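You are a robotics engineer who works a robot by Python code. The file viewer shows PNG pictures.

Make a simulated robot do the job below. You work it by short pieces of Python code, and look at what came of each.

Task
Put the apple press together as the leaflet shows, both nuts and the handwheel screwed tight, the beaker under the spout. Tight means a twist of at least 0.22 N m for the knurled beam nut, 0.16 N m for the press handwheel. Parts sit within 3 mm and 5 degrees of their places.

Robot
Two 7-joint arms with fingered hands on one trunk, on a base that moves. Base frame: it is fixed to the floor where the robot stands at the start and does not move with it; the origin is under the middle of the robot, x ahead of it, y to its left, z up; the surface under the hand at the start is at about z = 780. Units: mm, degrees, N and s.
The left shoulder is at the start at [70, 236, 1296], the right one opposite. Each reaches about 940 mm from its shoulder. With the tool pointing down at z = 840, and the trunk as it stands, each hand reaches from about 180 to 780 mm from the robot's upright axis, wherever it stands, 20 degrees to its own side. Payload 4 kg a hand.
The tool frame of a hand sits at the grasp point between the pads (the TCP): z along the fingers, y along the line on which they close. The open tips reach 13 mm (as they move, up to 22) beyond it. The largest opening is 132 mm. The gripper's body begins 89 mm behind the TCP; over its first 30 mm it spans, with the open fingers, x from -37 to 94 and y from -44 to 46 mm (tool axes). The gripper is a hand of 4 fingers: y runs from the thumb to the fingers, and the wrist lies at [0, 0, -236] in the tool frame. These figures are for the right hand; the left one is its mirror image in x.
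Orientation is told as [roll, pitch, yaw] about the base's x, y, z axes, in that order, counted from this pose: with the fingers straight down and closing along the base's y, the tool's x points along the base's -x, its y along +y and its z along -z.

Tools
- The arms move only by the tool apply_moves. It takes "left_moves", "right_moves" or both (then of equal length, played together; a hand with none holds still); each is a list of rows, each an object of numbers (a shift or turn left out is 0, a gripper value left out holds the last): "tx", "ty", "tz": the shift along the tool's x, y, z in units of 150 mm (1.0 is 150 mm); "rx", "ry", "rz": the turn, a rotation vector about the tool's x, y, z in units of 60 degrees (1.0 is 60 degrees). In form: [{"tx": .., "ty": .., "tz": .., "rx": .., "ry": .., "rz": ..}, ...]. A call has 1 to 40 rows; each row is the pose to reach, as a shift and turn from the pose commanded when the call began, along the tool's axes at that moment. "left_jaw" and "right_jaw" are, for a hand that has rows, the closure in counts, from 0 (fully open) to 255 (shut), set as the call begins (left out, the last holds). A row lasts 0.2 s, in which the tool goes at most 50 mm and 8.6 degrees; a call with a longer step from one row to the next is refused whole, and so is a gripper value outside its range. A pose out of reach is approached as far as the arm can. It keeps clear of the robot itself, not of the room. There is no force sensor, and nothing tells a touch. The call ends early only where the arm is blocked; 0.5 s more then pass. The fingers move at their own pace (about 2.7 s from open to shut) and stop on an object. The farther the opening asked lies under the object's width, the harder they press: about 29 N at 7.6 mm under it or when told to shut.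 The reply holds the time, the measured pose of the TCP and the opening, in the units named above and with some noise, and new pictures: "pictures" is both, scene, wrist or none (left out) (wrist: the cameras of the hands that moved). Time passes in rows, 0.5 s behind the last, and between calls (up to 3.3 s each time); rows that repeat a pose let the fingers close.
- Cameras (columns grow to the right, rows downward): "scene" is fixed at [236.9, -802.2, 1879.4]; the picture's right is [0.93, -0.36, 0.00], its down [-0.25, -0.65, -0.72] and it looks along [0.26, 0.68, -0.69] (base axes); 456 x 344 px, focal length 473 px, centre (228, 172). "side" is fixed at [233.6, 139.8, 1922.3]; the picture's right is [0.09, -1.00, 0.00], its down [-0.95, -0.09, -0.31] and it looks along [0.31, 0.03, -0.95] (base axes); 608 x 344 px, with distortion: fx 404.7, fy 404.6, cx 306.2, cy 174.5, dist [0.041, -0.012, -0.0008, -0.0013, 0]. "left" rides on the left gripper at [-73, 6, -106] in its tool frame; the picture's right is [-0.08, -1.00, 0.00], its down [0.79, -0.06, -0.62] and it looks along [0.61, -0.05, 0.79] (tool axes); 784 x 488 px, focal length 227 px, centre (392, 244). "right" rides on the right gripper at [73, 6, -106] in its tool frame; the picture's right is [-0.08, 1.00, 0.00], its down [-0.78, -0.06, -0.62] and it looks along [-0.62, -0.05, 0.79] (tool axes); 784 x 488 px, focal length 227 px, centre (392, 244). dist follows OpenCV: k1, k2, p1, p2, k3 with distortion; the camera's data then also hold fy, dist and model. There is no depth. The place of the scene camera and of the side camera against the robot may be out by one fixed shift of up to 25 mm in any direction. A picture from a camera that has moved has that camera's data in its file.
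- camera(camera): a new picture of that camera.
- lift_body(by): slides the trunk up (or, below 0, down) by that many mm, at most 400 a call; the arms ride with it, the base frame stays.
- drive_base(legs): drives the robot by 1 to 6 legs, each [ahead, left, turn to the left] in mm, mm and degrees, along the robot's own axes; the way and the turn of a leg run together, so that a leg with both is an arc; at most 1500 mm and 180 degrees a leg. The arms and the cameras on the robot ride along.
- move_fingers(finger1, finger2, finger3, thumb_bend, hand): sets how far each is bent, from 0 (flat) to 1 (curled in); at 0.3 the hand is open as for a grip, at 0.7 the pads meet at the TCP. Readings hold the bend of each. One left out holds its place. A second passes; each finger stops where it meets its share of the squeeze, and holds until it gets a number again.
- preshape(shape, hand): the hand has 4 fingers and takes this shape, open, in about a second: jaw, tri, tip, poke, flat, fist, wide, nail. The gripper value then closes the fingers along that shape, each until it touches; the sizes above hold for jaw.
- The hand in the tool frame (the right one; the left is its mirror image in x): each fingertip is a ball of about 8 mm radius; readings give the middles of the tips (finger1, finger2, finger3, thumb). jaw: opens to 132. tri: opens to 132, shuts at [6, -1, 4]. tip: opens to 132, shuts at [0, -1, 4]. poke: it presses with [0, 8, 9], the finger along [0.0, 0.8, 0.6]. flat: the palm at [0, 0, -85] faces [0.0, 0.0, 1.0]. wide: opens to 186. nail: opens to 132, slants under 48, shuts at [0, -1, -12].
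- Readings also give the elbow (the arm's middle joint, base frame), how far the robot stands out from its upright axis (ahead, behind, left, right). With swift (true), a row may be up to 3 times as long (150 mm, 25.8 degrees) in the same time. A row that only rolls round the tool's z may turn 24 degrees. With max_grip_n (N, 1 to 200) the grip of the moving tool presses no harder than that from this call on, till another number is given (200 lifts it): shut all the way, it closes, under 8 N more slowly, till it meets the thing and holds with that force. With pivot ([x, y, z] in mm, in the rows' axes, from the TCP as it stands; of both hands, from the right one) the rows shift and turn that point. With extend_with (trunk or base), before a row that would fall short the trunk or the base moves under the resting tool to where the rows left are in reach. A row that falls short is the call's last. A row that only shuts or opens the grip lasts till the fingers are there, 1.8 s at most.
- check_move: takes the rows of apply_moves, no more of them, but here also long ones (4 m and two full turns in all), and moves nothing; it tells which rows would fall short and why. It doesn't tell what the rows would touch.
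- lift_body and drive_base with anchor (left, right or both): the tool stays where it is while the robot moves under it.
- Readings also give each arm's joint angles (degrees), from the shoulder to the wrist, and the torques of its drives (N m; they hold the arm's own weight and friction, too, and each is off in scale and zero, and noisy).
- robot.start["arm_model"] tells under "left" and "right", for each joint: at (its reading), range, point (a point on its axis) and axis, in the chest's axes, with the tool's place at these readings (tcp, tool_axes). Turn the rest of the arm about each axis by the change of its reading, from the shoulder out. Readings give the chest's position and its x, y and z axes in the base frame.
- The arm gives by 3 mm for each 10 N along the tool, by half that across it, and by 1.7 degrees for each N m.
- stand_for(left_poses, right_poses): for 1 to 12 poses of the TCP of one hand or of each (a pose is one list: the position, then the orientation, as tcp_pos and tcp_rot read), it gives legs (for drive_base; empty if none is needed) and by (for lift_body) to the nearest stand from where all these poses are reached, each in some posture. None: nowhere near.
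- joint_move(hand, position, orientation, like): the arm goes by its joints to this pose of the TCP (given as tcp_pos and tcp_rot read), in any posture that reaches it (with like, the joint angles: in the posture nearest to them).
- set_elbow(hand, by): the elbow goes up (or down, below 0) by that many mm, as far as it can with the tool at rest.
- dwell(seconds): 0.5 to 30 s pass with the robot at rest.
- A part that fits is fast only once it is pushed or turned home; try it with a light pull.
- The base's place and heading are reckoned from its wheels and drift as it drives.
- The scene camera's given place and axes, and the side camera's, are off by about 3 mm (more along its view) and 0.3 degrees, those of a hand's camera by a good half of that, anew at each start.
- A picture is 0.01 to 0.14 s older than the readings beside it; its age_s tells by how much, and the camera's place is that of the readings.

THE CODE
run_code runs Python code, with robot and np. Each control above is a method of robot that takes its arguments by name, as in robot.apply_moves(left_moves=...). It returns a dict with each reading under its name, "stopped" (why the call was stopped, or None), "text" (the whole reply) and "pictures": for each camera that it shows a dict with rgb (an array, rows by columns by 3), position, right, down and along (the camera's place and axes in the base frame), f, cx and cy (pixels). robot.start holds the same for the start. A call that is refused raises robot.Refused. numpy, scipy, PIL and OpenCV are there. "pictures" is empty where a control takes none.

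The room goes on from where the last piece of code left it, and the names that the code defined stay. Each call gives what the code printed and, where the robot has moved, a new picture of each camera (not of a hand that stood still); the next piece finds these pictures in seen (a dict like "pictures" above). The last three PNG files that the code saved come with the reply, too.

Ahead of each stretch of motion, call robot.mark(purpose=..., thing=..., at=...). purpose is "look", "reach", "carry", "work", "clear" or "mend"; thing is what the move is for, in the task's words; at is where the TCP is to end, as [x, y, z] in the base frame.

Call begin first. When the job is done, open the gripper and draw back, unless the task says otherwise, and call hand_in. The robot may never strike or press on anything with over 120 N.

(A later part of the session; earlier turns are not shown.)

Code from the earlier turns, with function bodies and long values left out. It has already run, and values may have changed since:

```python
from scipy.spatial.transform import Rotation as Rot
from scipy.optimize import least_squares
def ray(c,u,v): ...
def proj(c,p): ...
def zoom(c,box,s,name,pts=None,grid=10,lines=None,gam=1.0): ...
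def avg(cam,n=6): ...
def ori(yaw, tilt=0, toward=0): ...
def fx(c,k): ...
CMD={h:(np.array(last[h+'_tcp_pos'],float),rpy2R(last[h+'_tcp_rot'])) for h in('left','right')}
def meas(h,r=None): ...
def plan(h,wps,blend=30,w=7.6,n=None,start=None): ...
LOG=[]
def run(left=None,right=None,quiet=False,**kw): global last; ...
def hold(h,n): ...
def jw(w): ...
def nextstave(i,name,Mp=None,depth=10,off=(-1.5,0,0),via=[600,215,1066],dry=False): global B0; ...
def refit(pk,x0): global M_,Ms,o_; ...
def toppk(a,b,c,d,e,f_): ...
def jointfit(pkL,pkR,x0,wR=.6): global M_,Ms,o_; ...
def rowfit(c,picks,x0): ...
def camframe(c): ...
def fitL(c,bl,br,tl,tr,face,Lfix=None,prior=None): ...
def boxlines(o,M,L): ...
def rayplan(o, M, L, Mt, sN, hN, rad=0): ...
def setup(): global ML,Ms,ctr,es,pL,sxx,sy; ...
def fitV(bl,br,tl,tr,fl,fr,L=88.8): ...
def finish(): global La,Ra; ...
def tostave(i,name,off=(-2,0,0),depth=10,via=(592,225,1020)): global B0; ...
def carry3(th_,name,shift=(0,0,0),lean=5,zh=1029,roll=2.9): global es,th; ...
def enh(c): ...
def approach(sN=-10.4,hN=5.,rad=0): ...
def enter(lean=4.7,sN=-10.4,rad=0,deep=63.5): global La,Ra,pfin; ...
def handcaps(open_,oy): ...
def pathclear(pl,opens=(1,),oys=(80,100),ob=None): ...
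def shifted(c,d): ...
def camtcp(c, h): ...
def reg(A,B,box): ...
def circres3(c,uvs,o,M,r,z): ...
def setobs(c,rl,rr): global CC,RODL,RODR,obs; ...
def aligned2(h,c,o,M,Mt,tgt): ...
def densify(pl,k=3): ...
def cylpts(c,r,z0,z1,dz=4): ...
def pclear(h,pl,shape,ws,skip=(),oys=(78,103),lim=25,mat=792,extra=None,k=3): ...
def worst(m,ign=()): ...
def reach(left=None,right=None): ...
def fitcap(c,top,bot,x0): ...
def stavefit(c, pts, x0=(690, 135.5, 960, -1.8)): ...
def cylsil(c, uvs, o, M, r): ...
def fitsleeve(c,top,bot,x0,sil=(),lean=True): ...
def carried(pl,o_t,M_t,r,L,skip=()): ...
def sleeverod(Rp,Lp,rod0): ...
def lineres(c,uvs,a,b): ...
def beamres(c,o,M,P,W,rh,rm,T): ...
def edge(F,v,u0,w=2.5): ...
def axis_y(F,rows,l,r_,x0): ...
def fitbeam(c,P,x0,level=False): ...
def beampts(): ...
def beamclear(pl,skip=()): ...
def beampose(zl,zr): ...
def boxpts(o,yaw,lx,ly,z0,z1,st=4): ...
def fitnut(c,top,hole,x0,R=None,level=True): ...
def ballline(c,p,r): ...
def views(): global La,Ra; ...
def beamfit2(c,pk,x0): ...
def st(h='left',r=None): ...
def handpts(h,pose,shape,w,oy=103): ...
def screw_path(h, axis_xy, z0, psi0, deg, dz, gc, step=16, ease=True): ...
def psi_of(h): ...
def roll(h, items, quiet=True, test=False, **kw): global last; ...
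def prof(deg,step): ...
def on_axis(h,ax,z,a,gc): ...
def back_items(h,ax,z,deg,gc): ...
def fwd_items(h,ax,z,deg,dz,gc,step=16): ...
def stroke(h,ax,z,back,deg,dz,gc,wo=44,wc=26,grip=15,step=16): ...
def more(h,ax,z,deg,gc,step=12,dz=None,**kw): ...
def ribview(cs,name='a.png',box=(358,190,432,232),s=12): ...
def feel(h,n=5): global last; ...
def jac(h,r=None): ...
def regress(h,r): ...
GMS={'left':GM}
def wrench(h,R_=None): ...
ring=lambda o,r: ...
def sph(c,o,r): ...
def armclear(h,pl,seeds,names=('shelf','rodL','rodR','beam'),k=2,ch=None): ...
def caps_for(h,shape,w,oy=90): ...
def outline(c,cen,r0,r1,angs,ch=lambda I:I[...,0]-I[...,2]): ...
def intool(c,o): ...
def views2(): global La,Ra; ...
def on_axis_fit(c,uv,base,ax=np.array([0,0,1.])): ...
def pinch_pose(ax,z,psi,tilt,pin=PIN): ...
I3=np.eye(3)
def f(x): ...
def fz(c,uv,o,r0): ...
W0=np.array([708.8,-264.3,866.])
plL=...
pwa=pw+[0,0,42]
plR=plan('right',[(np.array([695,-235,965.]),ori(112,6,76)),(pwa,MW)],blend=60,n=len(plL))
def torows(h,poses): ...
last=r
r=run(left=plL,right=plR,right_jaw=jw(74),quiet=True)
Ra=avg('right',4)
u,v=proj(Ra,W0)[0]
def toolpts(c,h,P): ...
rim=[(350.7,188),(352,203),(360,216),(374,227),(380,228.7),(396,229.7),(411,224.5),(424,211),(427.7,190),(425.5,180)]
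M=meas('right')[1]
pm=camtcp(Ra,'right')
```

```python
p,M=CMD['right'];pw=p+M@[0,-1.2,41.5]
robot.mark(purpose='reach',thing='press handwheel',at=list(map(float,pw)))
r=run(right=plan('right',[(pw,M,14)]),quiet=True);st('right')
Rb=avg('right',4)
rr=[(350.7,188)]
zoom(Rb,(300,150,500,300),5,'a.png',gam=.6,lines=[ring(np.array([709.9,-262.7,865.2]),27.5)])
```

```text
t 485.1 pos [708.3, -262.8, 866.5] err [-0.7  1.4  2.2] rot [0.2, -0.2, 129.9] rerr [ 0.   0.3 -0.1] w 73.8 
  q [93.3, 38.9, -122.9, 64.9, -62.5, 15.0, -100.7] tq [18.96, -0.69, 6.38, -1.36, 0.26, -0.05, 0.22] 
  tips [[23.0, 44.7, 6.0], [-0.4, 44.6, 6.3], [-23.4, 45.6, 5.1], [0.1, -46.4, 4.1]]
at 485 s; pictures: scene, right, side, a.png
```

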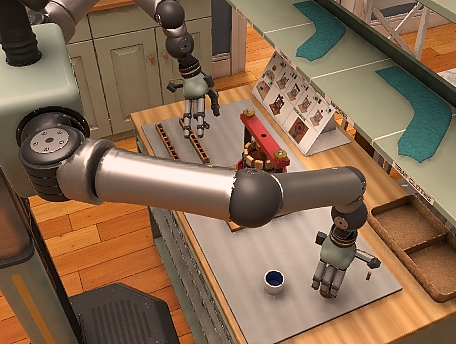

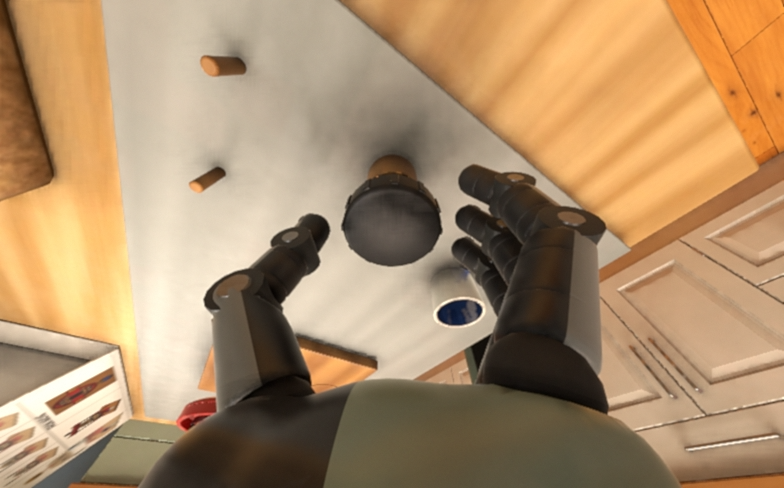

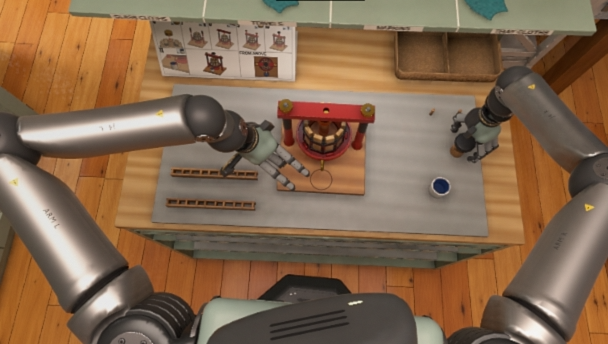

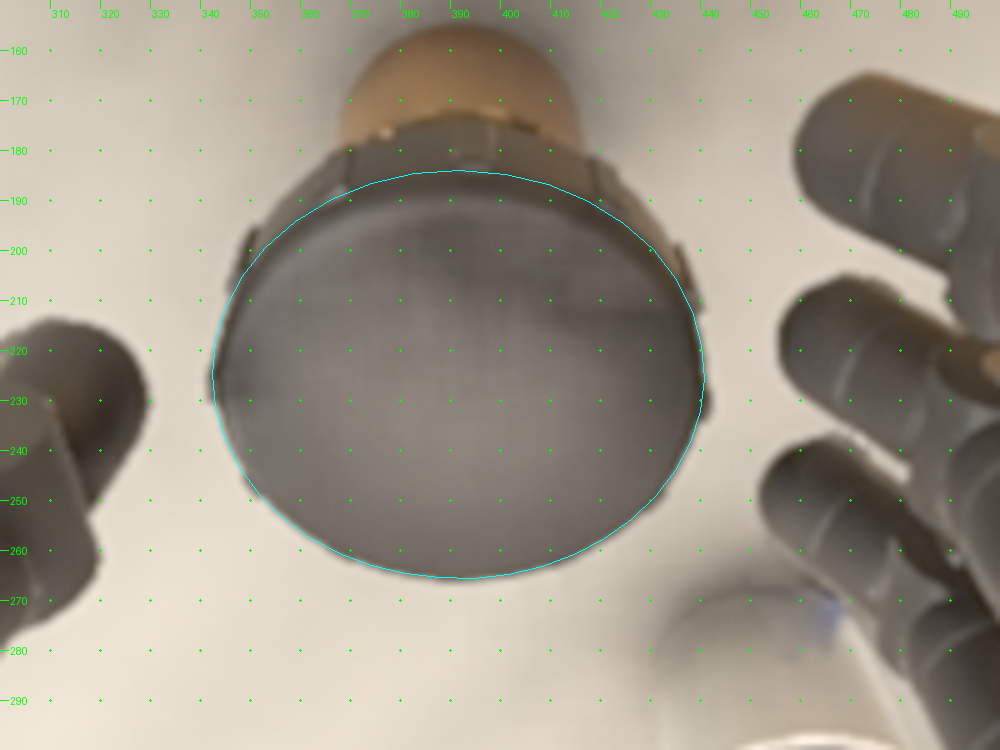

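```python
W1=np.array([709.9,-262.7,865.2]);ot=meas('right')[1].T@(W1-camtcp(Rb,'right'));print(ot)
p,M=CMD['right'];dz=float(np.clip(ot[2]+0.7,0,2.5))
r=run(right=[(p+M@[0,0,dz],M)]*1+[(p+M@[0,0,dz],M)]*4,right_jaw=jw(40),max_grip_n=18,quiet=True);st('right');print(last['right_bend'])
Rb=avg('right',4);zoom(Rb,(300,150,500,300),5,'a.png',gam=.6,lines=[ring(W1,27.5)])
```

```text
[ 0.28 -0.34 -0.57]
t 487.1 pos [708.2, -262.8, 865.8] err [-0.8  1.4  1.6] rot [0.2, -0.2, 129.9] rerr [ 0.   0.3 -0.1] w 44.2 
  q [93.3, 38.9, -123.0, 64.9, -62.4, 15.0, -100.8] tq [18.81, -1.07, 5.61, -1.15, -0.16, 0.06, 0.19] 
  tips [[23.3, 24.8, 4.0], [0.3, 34.9, 5.1], [-23.4, 26.5, 5.3], [0.3, -29.9, 3.6]]
[0.6, 0.54, 0.58, 0.56]
at 487 s; pictures: scene, right, side, a.png
```

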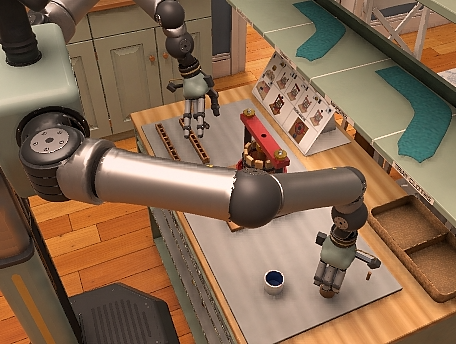

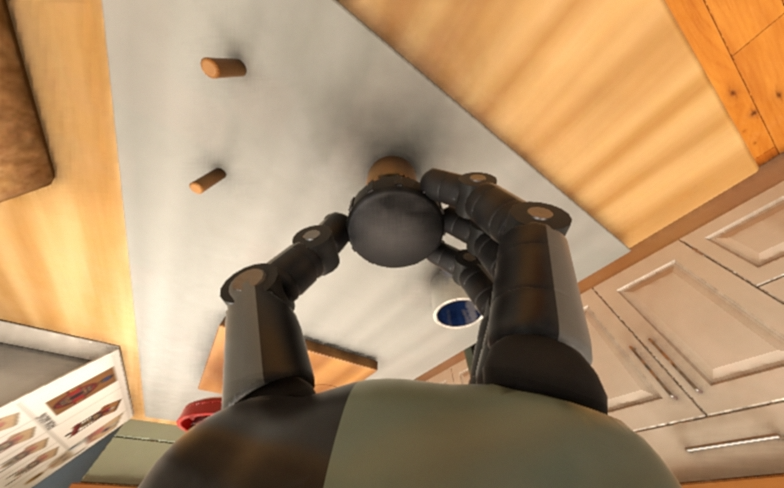

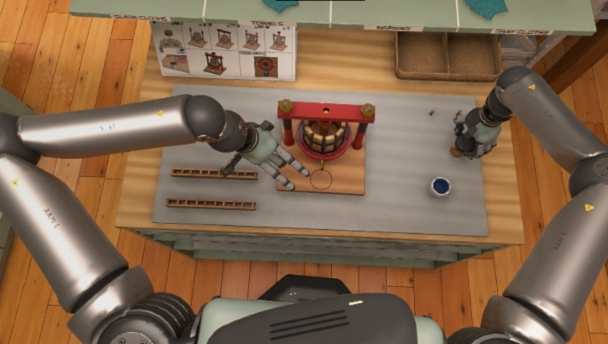

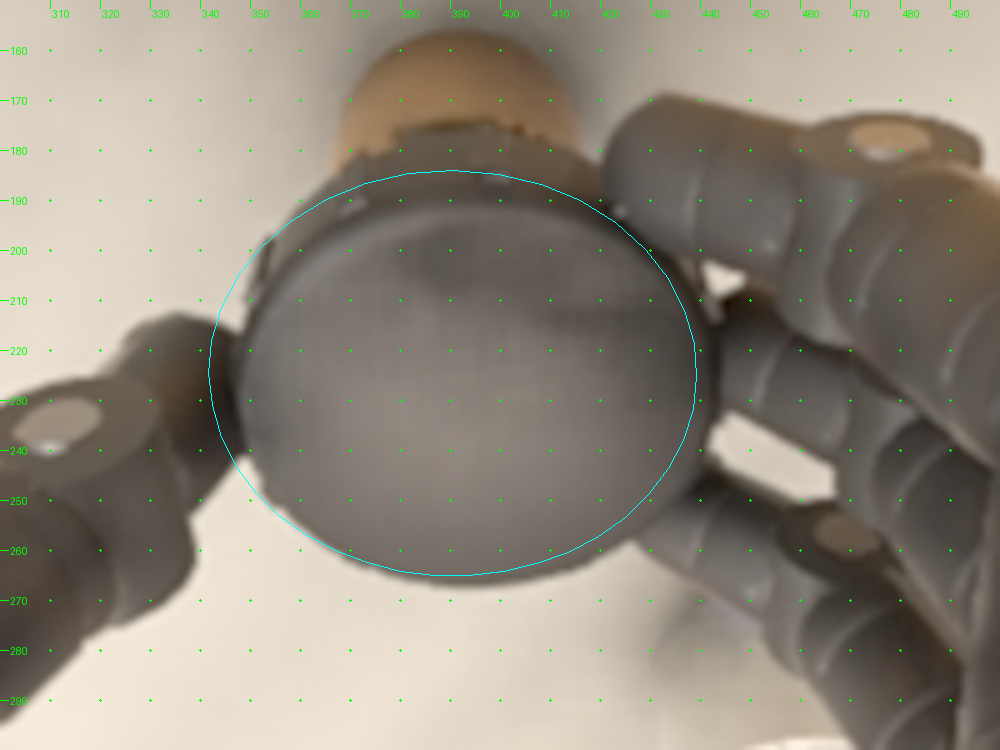

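```python
p,M=CMD['right'];t=p+[0,0,50]
robot.mark(purpose='carry',thing='press handwheel',at=list(map(float,t)))
r=run(right=plan('right',[(t,M,10)]),quiet=True);st('right')
Rc=avg('right',4);zoom(Rc,(300,120,500,300),5,'a.png',gam=.6)
Sc=fx(avg('scene',6),'scene');u,v=proj(Sc,W1+[0,0,10])[0];zoom(Sc,(u-30,v-32,u+30,v+38),12,'b.png',gam=.7,grid=5)
La=avg('left',6);u,v=proj(La,W1+[0,0,10])[0];print(u,v);zoom(La,(u-40,v-40,u+40,v+40),9,'c.png',gam=.7,grid=5)
```

```text
t 488.8 pos [708.7, -263.0, 915.1] err [-0.3  1.2  0.9] rot [0.2, -0.1, 129.9] rerr [-0.1  0.2 -0.1] w 43.8 
  q [98.8, 40.7, -122.0, 68.6, -67.4, 15.6, -100.6] tq [19.19, -2.81, 6.45, -1.56, 0.06, 0.16, 0.12] 
  tips [[23.3, 24.8, 4.0], [-0.8, 34.9, 6.2], [-23.4, 26.5, 5.3], [0.3, -29.9, 3.6]]
276.83943069927034 273.50126143202334
at 489 s; pictures: scene, right, side, a.png, b.png, c.png
```

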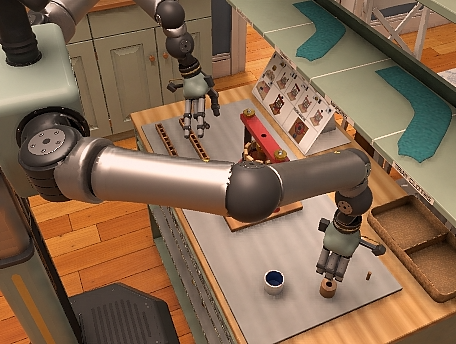

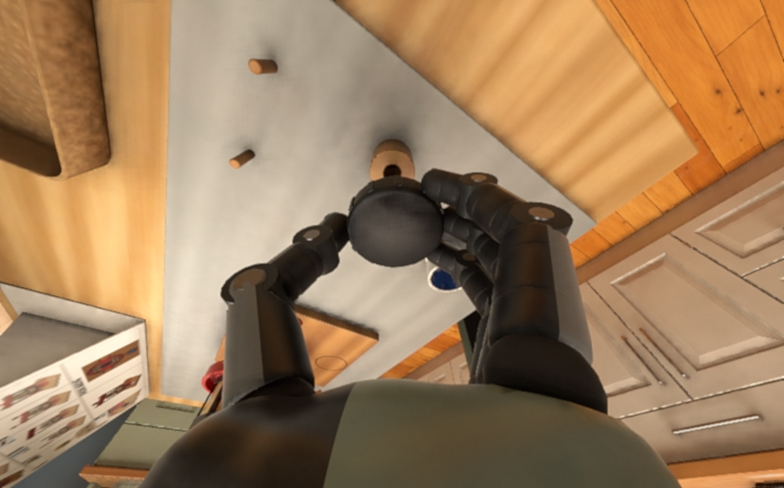

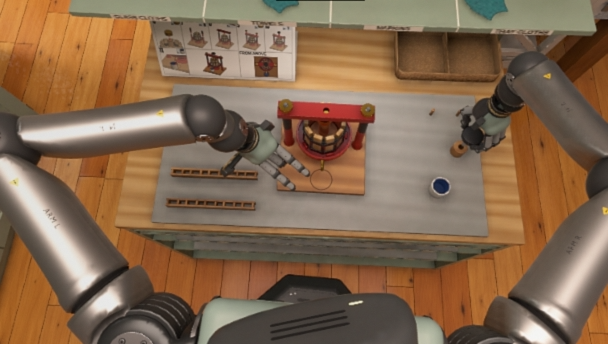

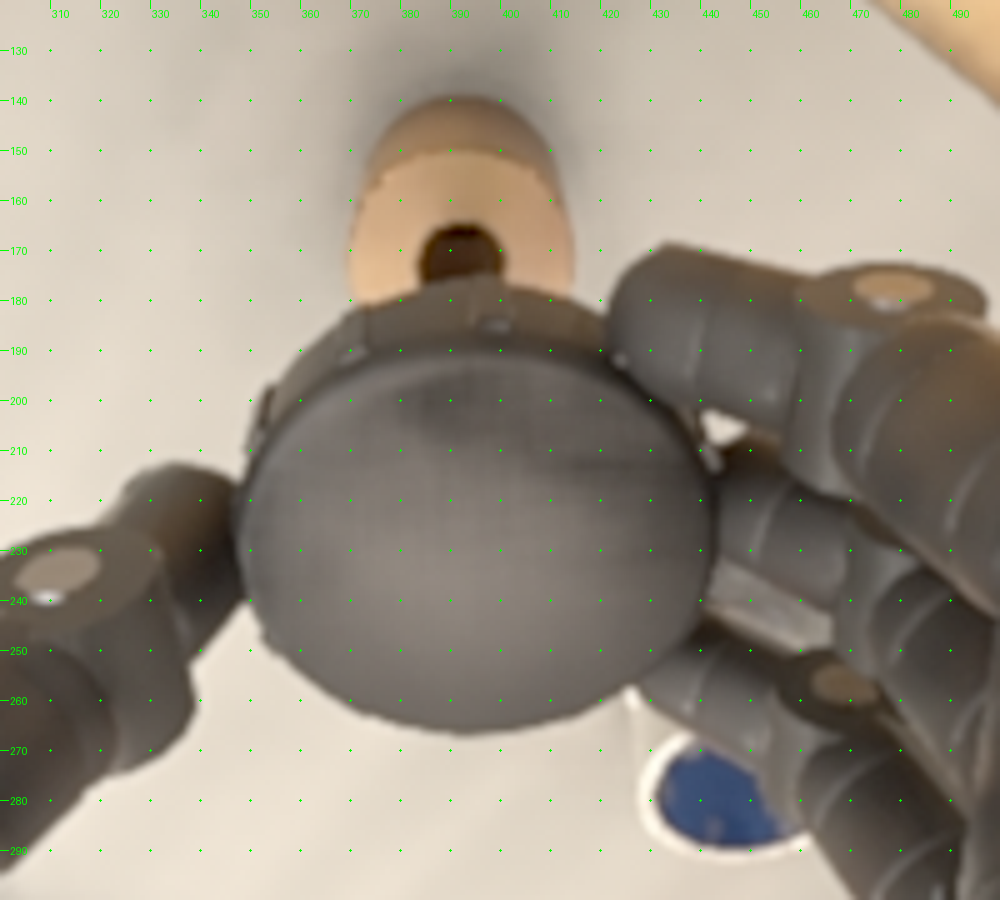

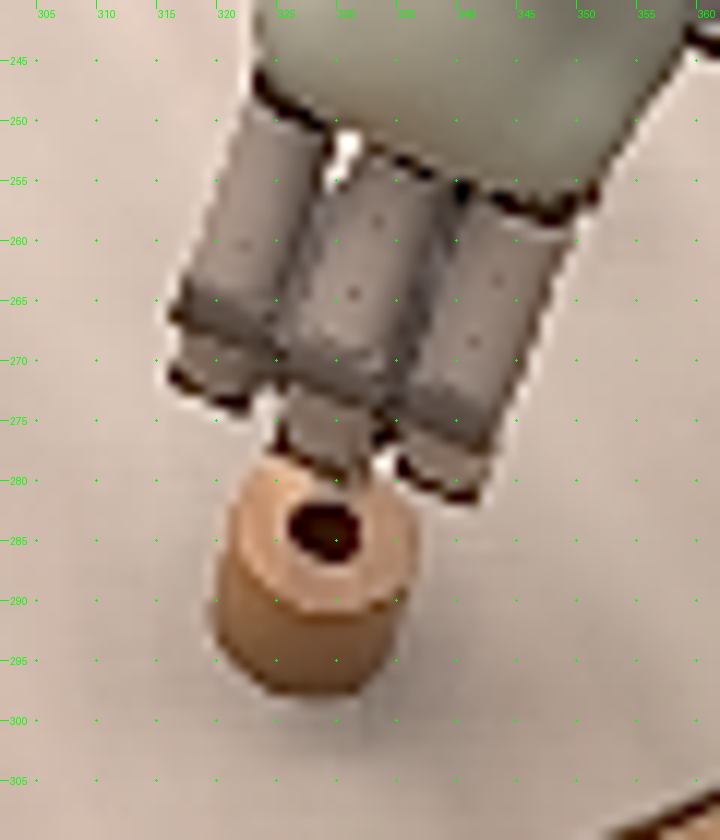

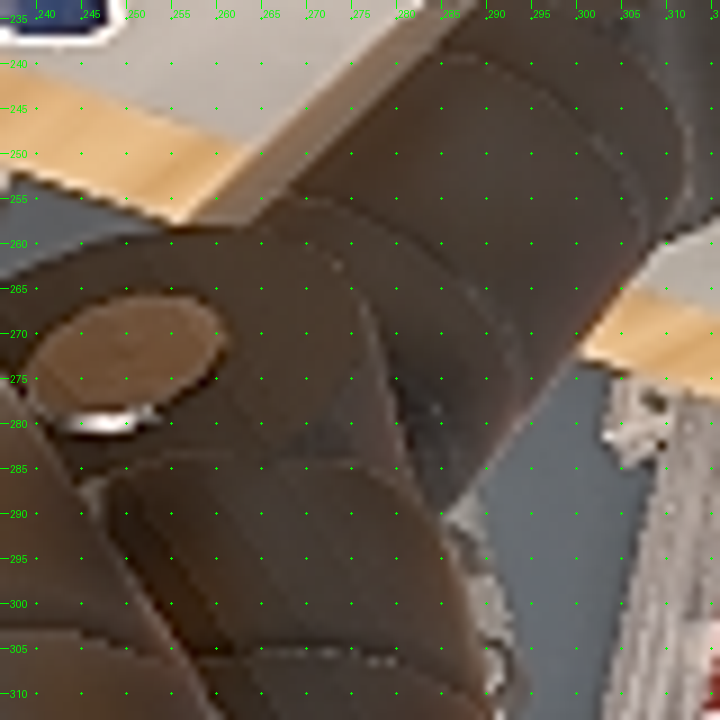

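```python
HOLE=np.array([690.3,134.6]);MH=ori(235);OT=np.array([0,2.,0])
ph=np.r_[HOLE,1101.]-MH@OT
p,M=CMD['right']
pl=plan('right',[(np.array([702,-175,1060.]),ori(160)),(np.array([694,-20,1135.]),ori(198)),(ph+[0,-12,22],ori(231)),(ph,MH,15)],blend=50)
print(len(pl),ph,reach(right=pl))
print(pclear('right',pl,'jaw',[56],lim=50,skip=('wheel',),extra=handpts('left',CMD['left'],'tip',48)))
print(carried(pl,np.array([0,2.,0]),np.eye(3),14,76,skip=('wheel',)))
print(armclear('right',pl,[last['right_joint angles']],names=('shelf',)))
```

```text
18 [ 688.66  135.75 1101.  ] True
{'shelf': (40.9, 'cam', 5.0)}
{'nutR': 17.2, 'rodR': 13.2, 'beam': 9.0}
{}
at 489 s; pictures: scene, side
```

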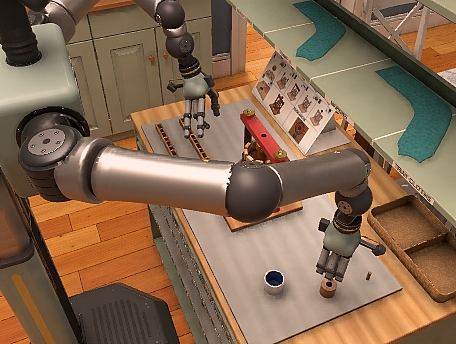

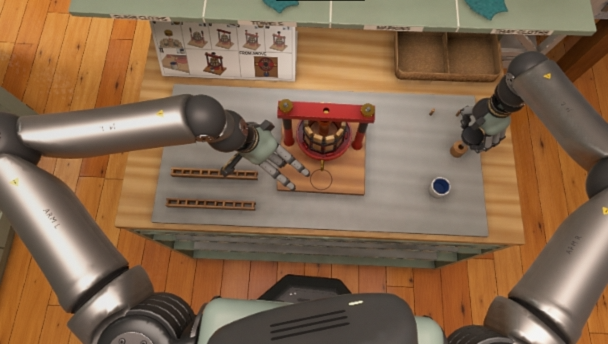

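```python
pl=plan('right',[(np.array([702,-175,1065.]),ori(160)),(np.array([694,-25,1142.]),ori(198)),(ph+[0,-12,26],ori(231)),(ph,MH,15)],blend=50)
L_pre=La
robot.mark(purpose='carry',thing='press handwheel',at=list(map(float,ph)))
r=run(right=pl,quiet=True);st('right')
def views3():
    global La,Ra
    La=avg('left',6);Ra=avg('right',4)
    zoom(La,(340,255,430,385),8,'a.png',grid=5,gam=.7);zoom(Ra,(310,130,480,290),6,'b.png',grid=10,gam=.6)
views3()
```

```text
t 493.5 pos [686.1, 134.4, 1101.9] err [-2.6 -1.3  0.9] rot [0.0, -0.2, -125.1] rerr [-0.2  0.1 -0.1] w 43.8 
  q [122.4, -3.8, -125.8, 70.5, -64.6, 42.5, -161.2] tq [19.96, 3.86, 5.08, -5.16, 0.07, 0.08, 0.31] 
  tips [[23.3, 24.8, 4.0], [-0.8, 34.9, 6.2], [-23.4, 26.5, 5.3], [0.3, -29.9, 3.6]]
at 494 s; pictures: scene, right, side, a.png, b.png
```

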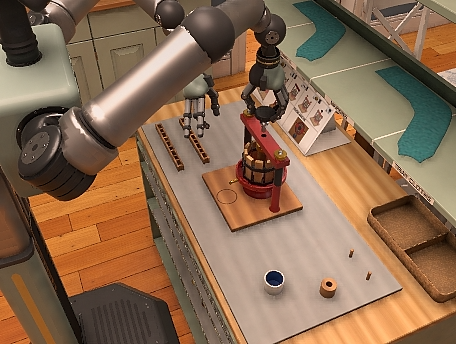

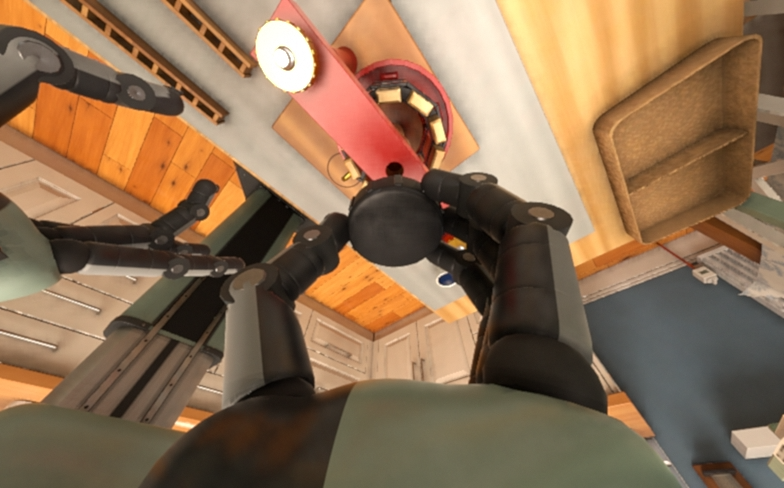

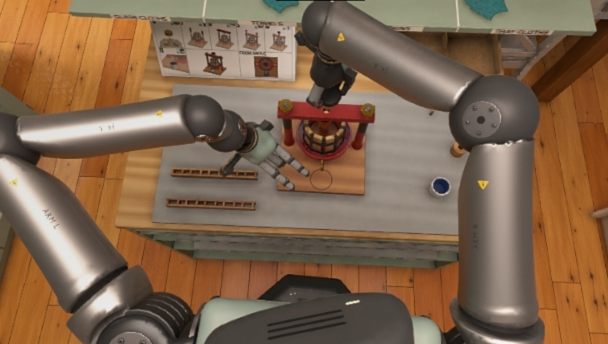

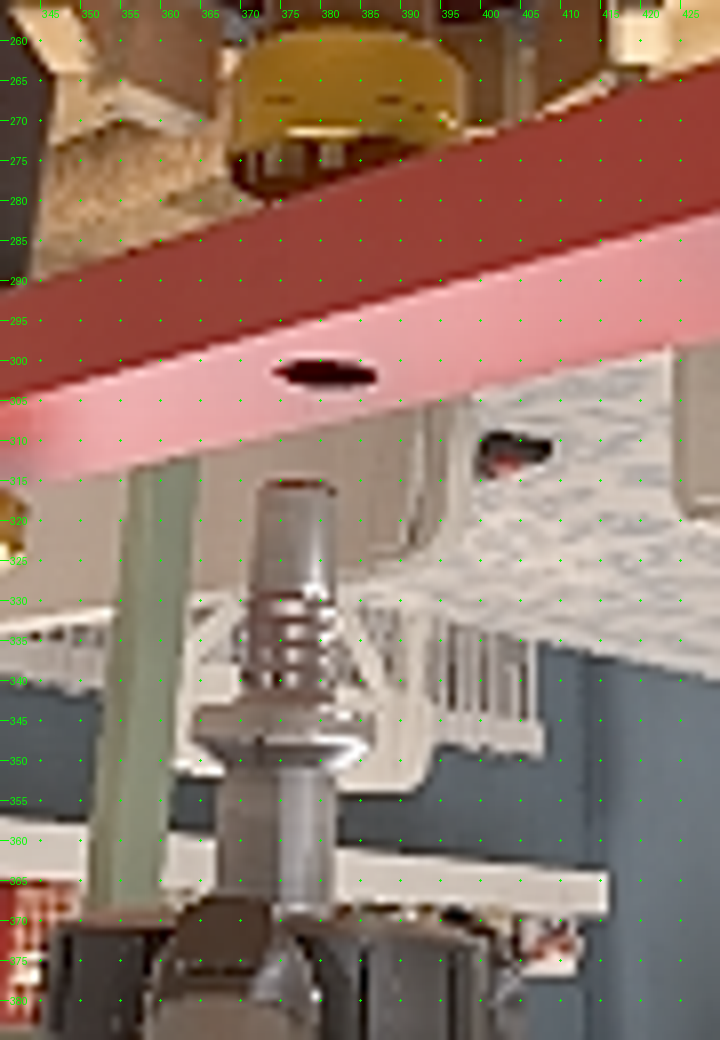

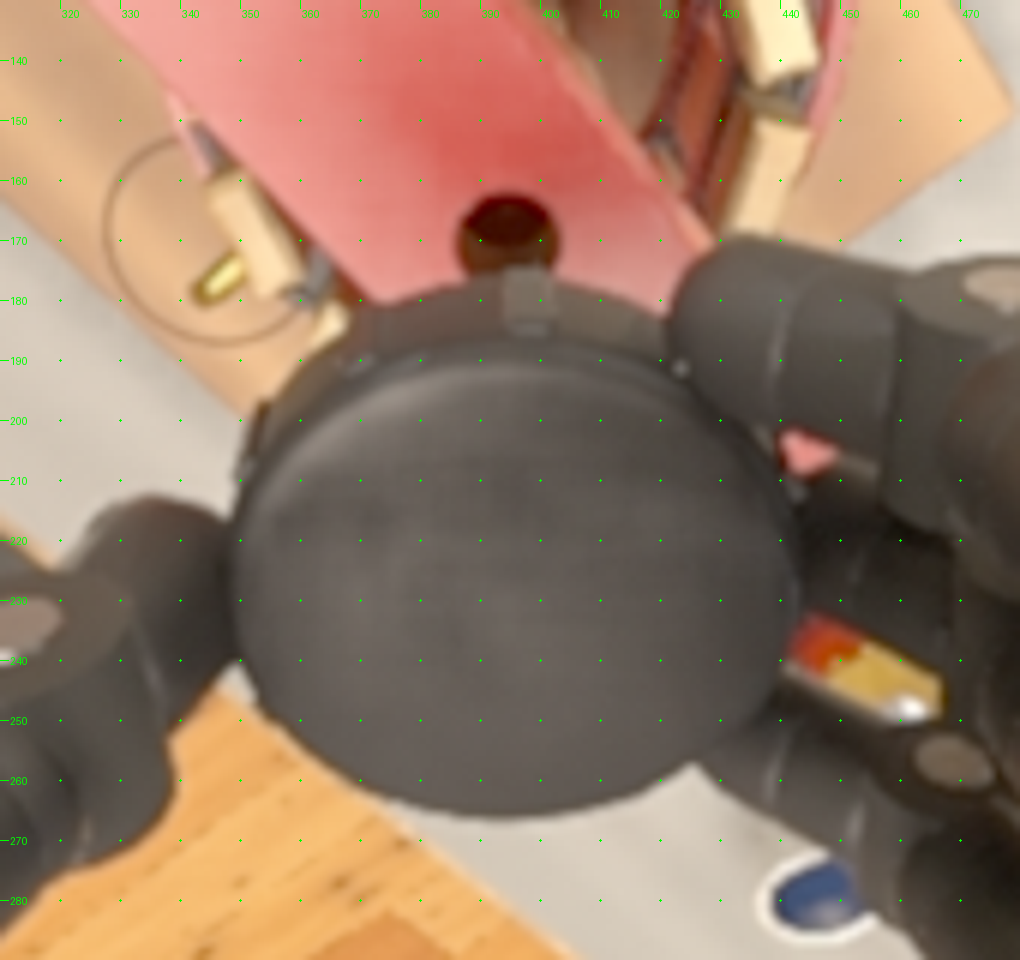

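```python
La=avg('left',12);zoom(La,(358,295,398,372),14,'a.png',grid=2,gam=.8)
Sc=fx(avg('scene',16),'scene');u,v=proj(Sc,np.r_[HOLE,1045])[0];zoom(Sc,(u-16,v-22,u+16,v+18),24,'b.png',gam=.7,grid=2,lines=[np.array([np.r_[HOLE,1016],np.r_[HOLE,1100]])])
```

```text
at 494 s; pictures: a.png, b.png
```

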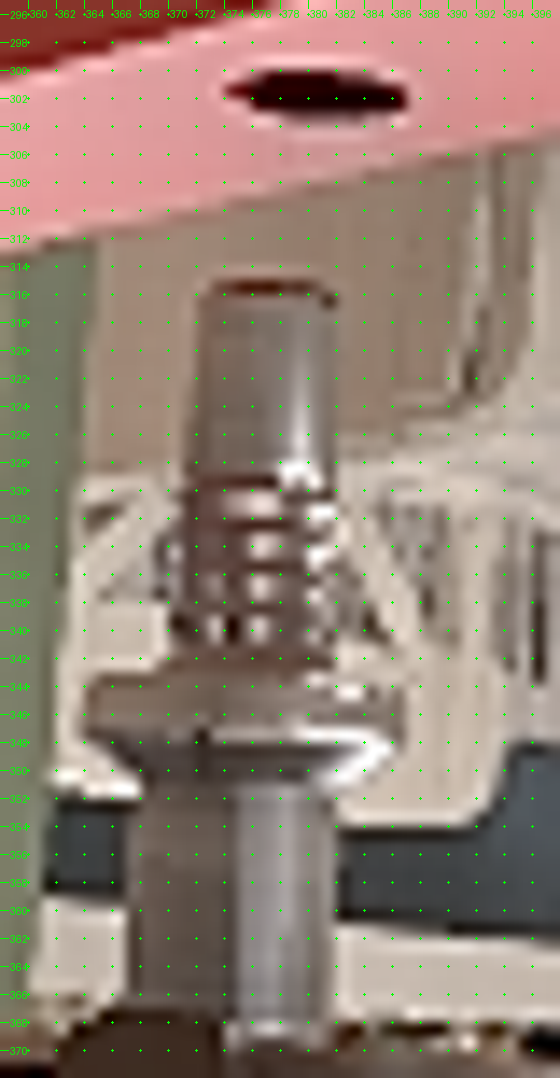

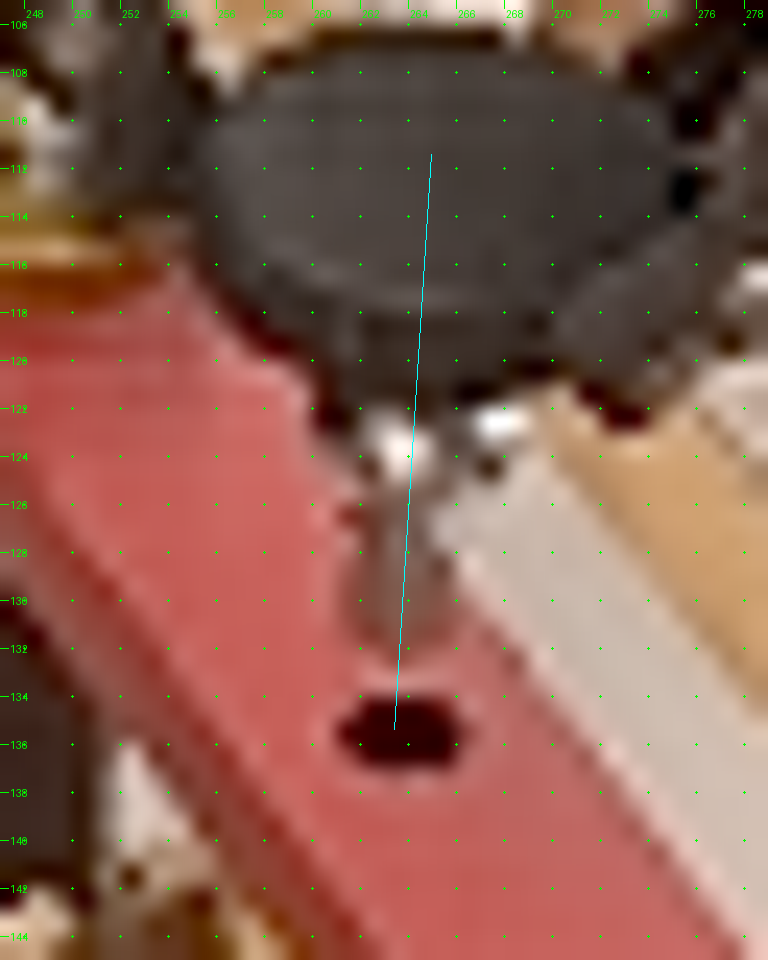

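```python
H3=np.r_[HOLE,1016.]
def anchored(c,uv,P,mode='shift'):
    # copy of the camera, moved across its ray so that P falls on uv
    c=dict(c);d=ray(c,*uv) if True else None
    d=np.array(d[1] if isinstance(d,tuple) else d,float);d/=np.linalg.norm(d)
    w=P-c['position'];sh=w-d*(w@d);c['position']=c['position']+sh;print('moved',sh);return c
Lh=anchored(La,(380.6,301.6),H3);Sh=anchored(Sc,(263.7,135.5),H3);Rh_=anchored(Ra,(394.6,170.6),H3)
def axres(c,uv,tip,ax):
    a,b=proj(c,[tip,tip+ax*60]);t=(b-a)/np.linalg.norm(b-a);d=np.array(uv)-a;return d[0]*t[1]-d[1]*t[0]
rim=[(349,222),(349.5,238),(353,248),(365,259),(380,265),(395,266.5),(410,264.3),(424,258),(441,238),(443,224),(436,205),(424,194.3),(410,188.5),(395,187),(380,188.3),(365,194.5),(355,205)]
def f(x):
    tip=x[:3];Mw=Rot.from_rotvec(np.radians([x[3],x[4],0])).as_matrix();ax=Mw[:,2];Lw=x[5]
    r=[axres(Lh,uv,tip,ax)*5 for uv in[(376.9,318),(376.3,327),(375.4,345.5),(374.5,357),(374.4,364)]]
    r+=[axres(Sh,(263.6,130),tip,ax)*3,axres(Sh,(264.2,123),tip,ax)*2,axres(Sh,(265.0,112),tip,ax)*2]
    r+=list(circres3(Lh,[(377,314.9)],tip,Mw,4.8,0)*4)
    r+=list(circres3(Rh_,rim,tip,Mw,27.5,Lw)*1.0)
    return np.array(r)
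s=least_squares(f,np.r_[H3+[0,0,14],0,0,71]);x=s.x;print(x,'tip-hole',x[:3]-H3,np.round(s.fun,1))
print('sd',np.sqrt(np.diag(np.linalg.inv(s.jac.T@s.jac))))
Mw=Rot.from_rotvec(np.radians([x[3],x[4],0])).as_matrix();tipw=x[:3];print('top-hole',tipw+Mw[:,2]*x[5]-H3,'axis',Mw[:,2])
for uv in[(376.3,329),(375.4,343.7),(375.4,347.5),(374.3,369)]:
    print(uv,on_axis_fit(Lh,np.array(uv),tipw,Mw[:,2])[0])
print('scale',np.linalg.norm(proj(Lh,tipw+[0,0,8]+np.array(Lh['right']))[0]-proj(Lh,tipw+[0,0,8])[0]),np.linalg.norm(proj(Lh,H3+np.array(Lh['right']))[0]-proj(Lh,H3)[0]))
```

```text
moved [-0.35  0.43 -1.95]
moved [-0.68  0.45  0.13]
moved [-1.48 -2.15  0.96]
[ 687.71  132.86 1030.97    0.51    0.08   71.23] tip-hole [-2.59 -1.74 14.97] [-0.7 -0.8  0.8  0.1  1.9 -0.2 -0.3 -0.4  0.  -2.3 -1.2  0.5  0.5  0.1 -0.2 -0.4 -0.6 -0.9 -1.2 -0.9 -0.8 -0.8 -1.  -0.1  0.4 -0.7]
sd [0.61 0.61 0.38 0.54 0.55 0.54]
top-hole [-2.49 -2.37 86.2 ] axis [ 0.   -0.01  1.  ]
(376.3, 329) 16.69987836407844
(375.4, 343.7) 32.08565896977115
(375.4, 347.5) 35.900728409541856
(374.3, 369) 56.50981804587003
scale 0.8656711488707015 0.8271935412140223
at 494 s; pictures: none, as the robot has not moved
```

```python
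rs=[r for r in LOG if 'right_joint torques' in r];GM=[]
for j in range(7):
    A=np.array([np.r_[regress('right',r)[j],1] for r in rs]);b=np.array([r['right_joint torques'][j] for r in rs]);w=np.ones(len(b))
    for it_ in range(5):
        x_=np.linalg.lstsq(np.r_[A*w[:,None],1e-2*np.eye(29)],np.r_[b*w,np.zeros(29)],rcond=None)[0];res=b-A@x_;sg=1.5*np.median(np.abs(res));w=1/np.maximum(1,np.abs(res)/(1.5*sg))
    GM.append(x_);print(j+1,round(sg,2),res[-5:])
GMS['right']=GM;F0=wrench('right')
p,M=CMD['right'];d=np.array([2.5,1.7,0]);t=p+d+[0,0,-23]
pl=[(p+d*k+[0,0,-z],M) for k,z in((.6,2),(1,6),(1,10),(1,13),(1,15.5),(1,18),(1,20.5),(1,22.3),(1,23))]
robot.mark(purpose='carry',thing='press handwheel',at=list(map(float,t)))
r=run(right=pl,quiet=True);st('right');wrench('right');views3()
```

```text
1 0.52 [-0.34 -0.11 -0.25  0.94 -0.02]
2 0.43 [-0.22  0.66  0.28 -0.2   0.  ]
3 0.34 [-0.29  0.49 -0.27  0.06 -0.05]
4 0.49 [ 0.2  -0.02  0.19  0.29 -0.3 ]
5 0.07 [ 0.04  0.24 -0.18  0.04 -0.04]
6 0.08 [-0.04 -0.12 -0.01  0.09  0.04]
7 0.06 [ 0.05 -0.02 -0.05 -0.12  0.07]
hand on thing: F [-0.05  0.07  0.3 ] Mz -0.076 res [-0.02  0.   -0.05 -0.3  -0.04  0.04  0.07]
t 495.5 pos [689.3, 138.7, 1079.0] err [-1.9  1.3  1. ] rot [0.0, -0.2, -125.1] rerr [-0.2  0.1 -0.1] w 43.8 
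  q [120.1, -4.2, -126.2, 70.4, -63.2, 40.5, -160.2] tq [19.16, 4.75, 5.22, -5.39, 0.27, 0.05, 0.2] 
  tips [[23.3, 24.8, 4.0], [-0.8, 34.9, 6.2], [-23.4, 26.5, 5.3], [0.3, -29.9, 3.6]]
hand on thing: F [0.59 0.18 0.83] Mz 0.028 res [-1.26  0.83  0.   -1.03  0.17  0.01 -0.04]
at 496 s; pictures: scene, right, side, a.png, b.png
```

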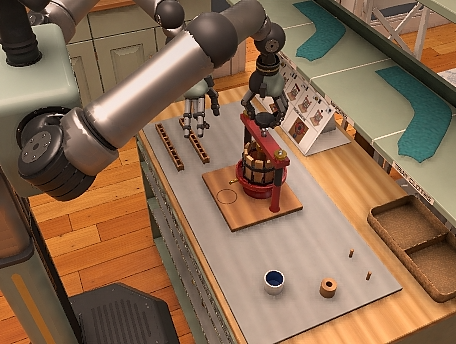

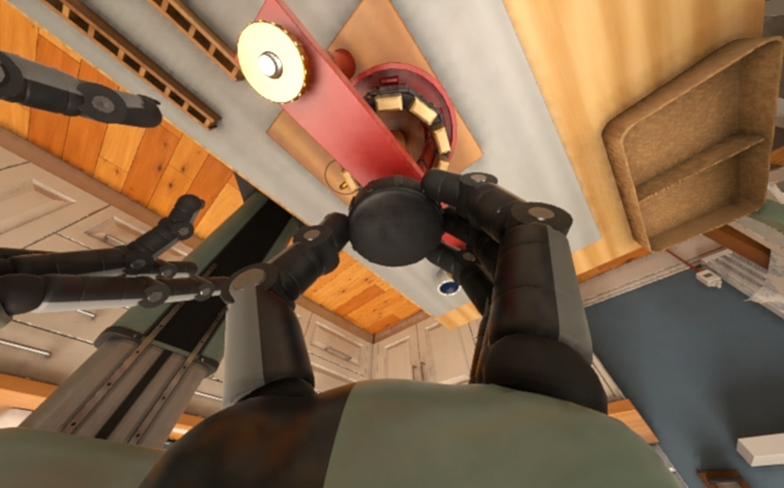

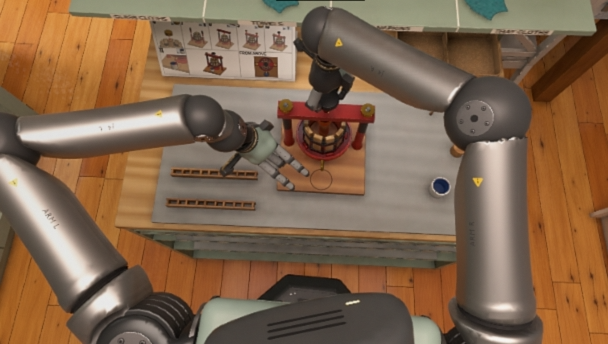

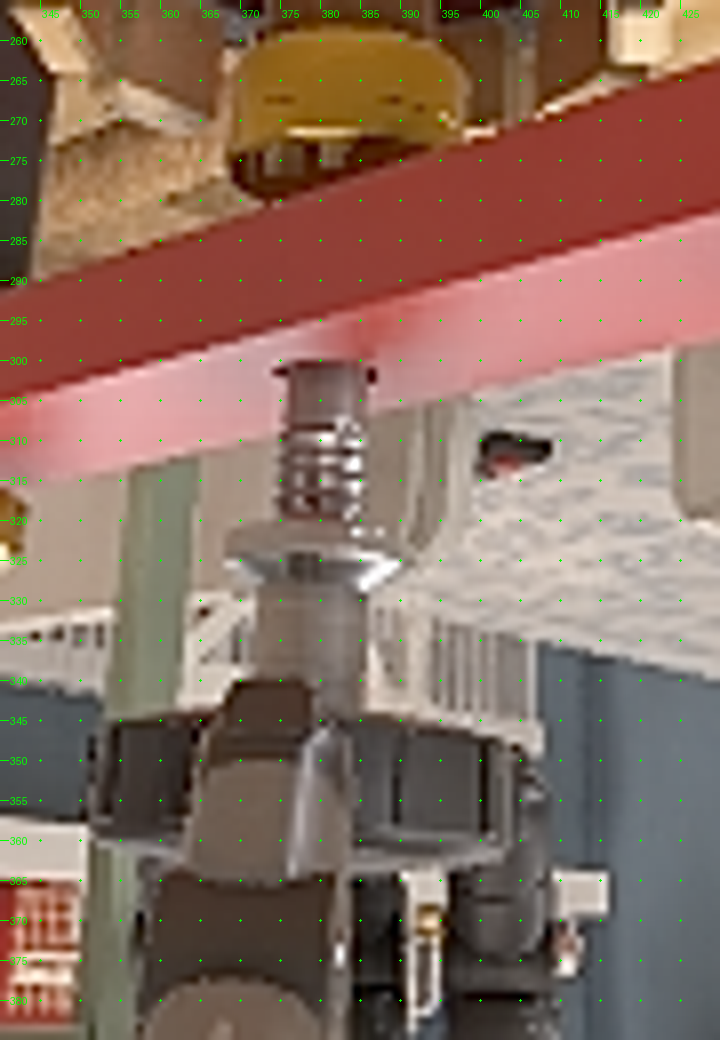

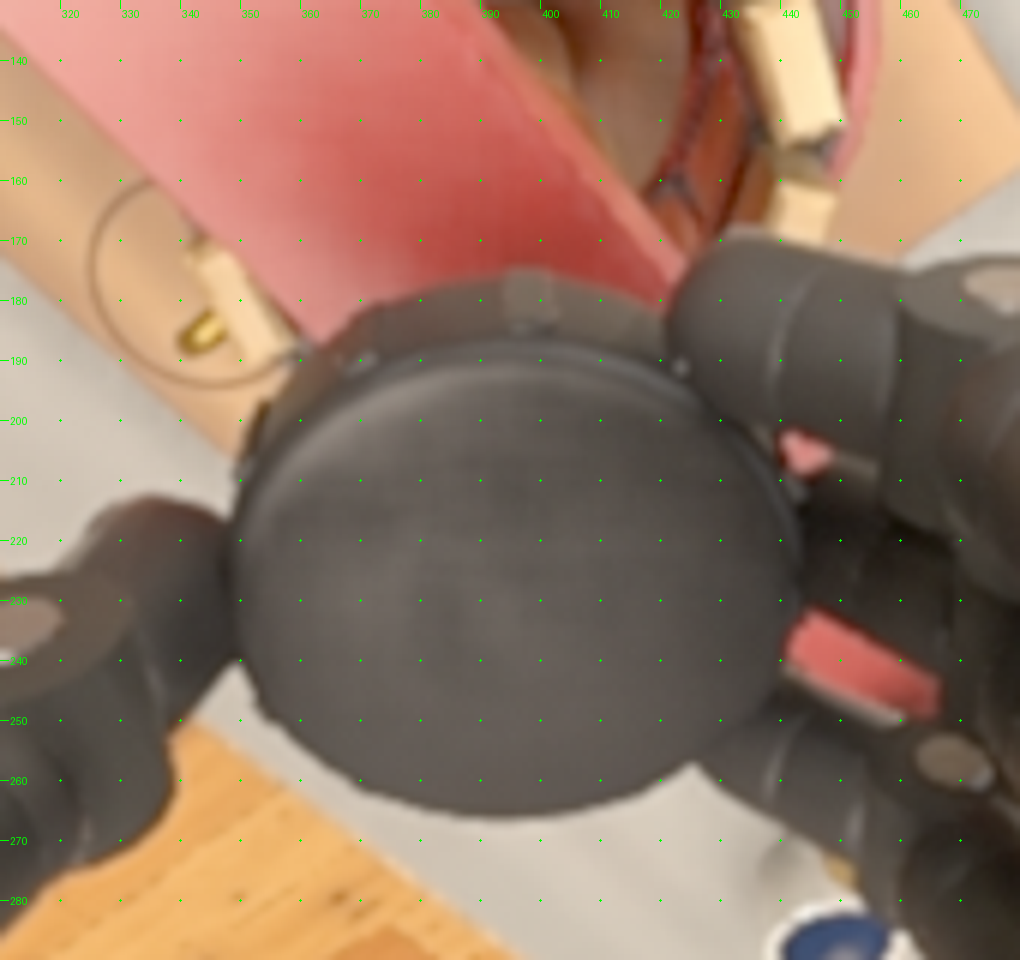

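```python
p,M=CMD['right'];t=p+[0,0,-11]
robot.mark(purpose='carry',thing='press handwheel',at=list(map(float,t)))
r=run(right=[(p-[0,0,z],M) for z in(2,5,7.5,9.5,11)],quiet=True);st('right');F=wrench('right');views3()
```

```text
t 496.7 pos [688.9, 138.1, 1070.2] err [-2.3  0.7  3.2] rot [0.2, -0.1, -125.2] rerr [-0.2 -0.1 -0.2] w 43.9 
  q [119.2, -4.1, -126.4, 70.6, -62.6, 39.4, -159.9] tq [17.52, 3.77, 5.16, -4.53, 0.23, -0.05, 0.24] 
  tips [[23.3, 24.8, 4.0], [-0.5, 35.2, 6.1], [-23.4, 26.5, 5.3], [0.4, -31.8, 3.9]]
hand on thing: F [ 0.76  0.44 -2.65] Mz -0.013 res [-3.05 -0.1  -0.11 -0.38  0.13 -0.09  0.  ]
at 497 s; pictures: scene, right, side, a.png, b.png
```

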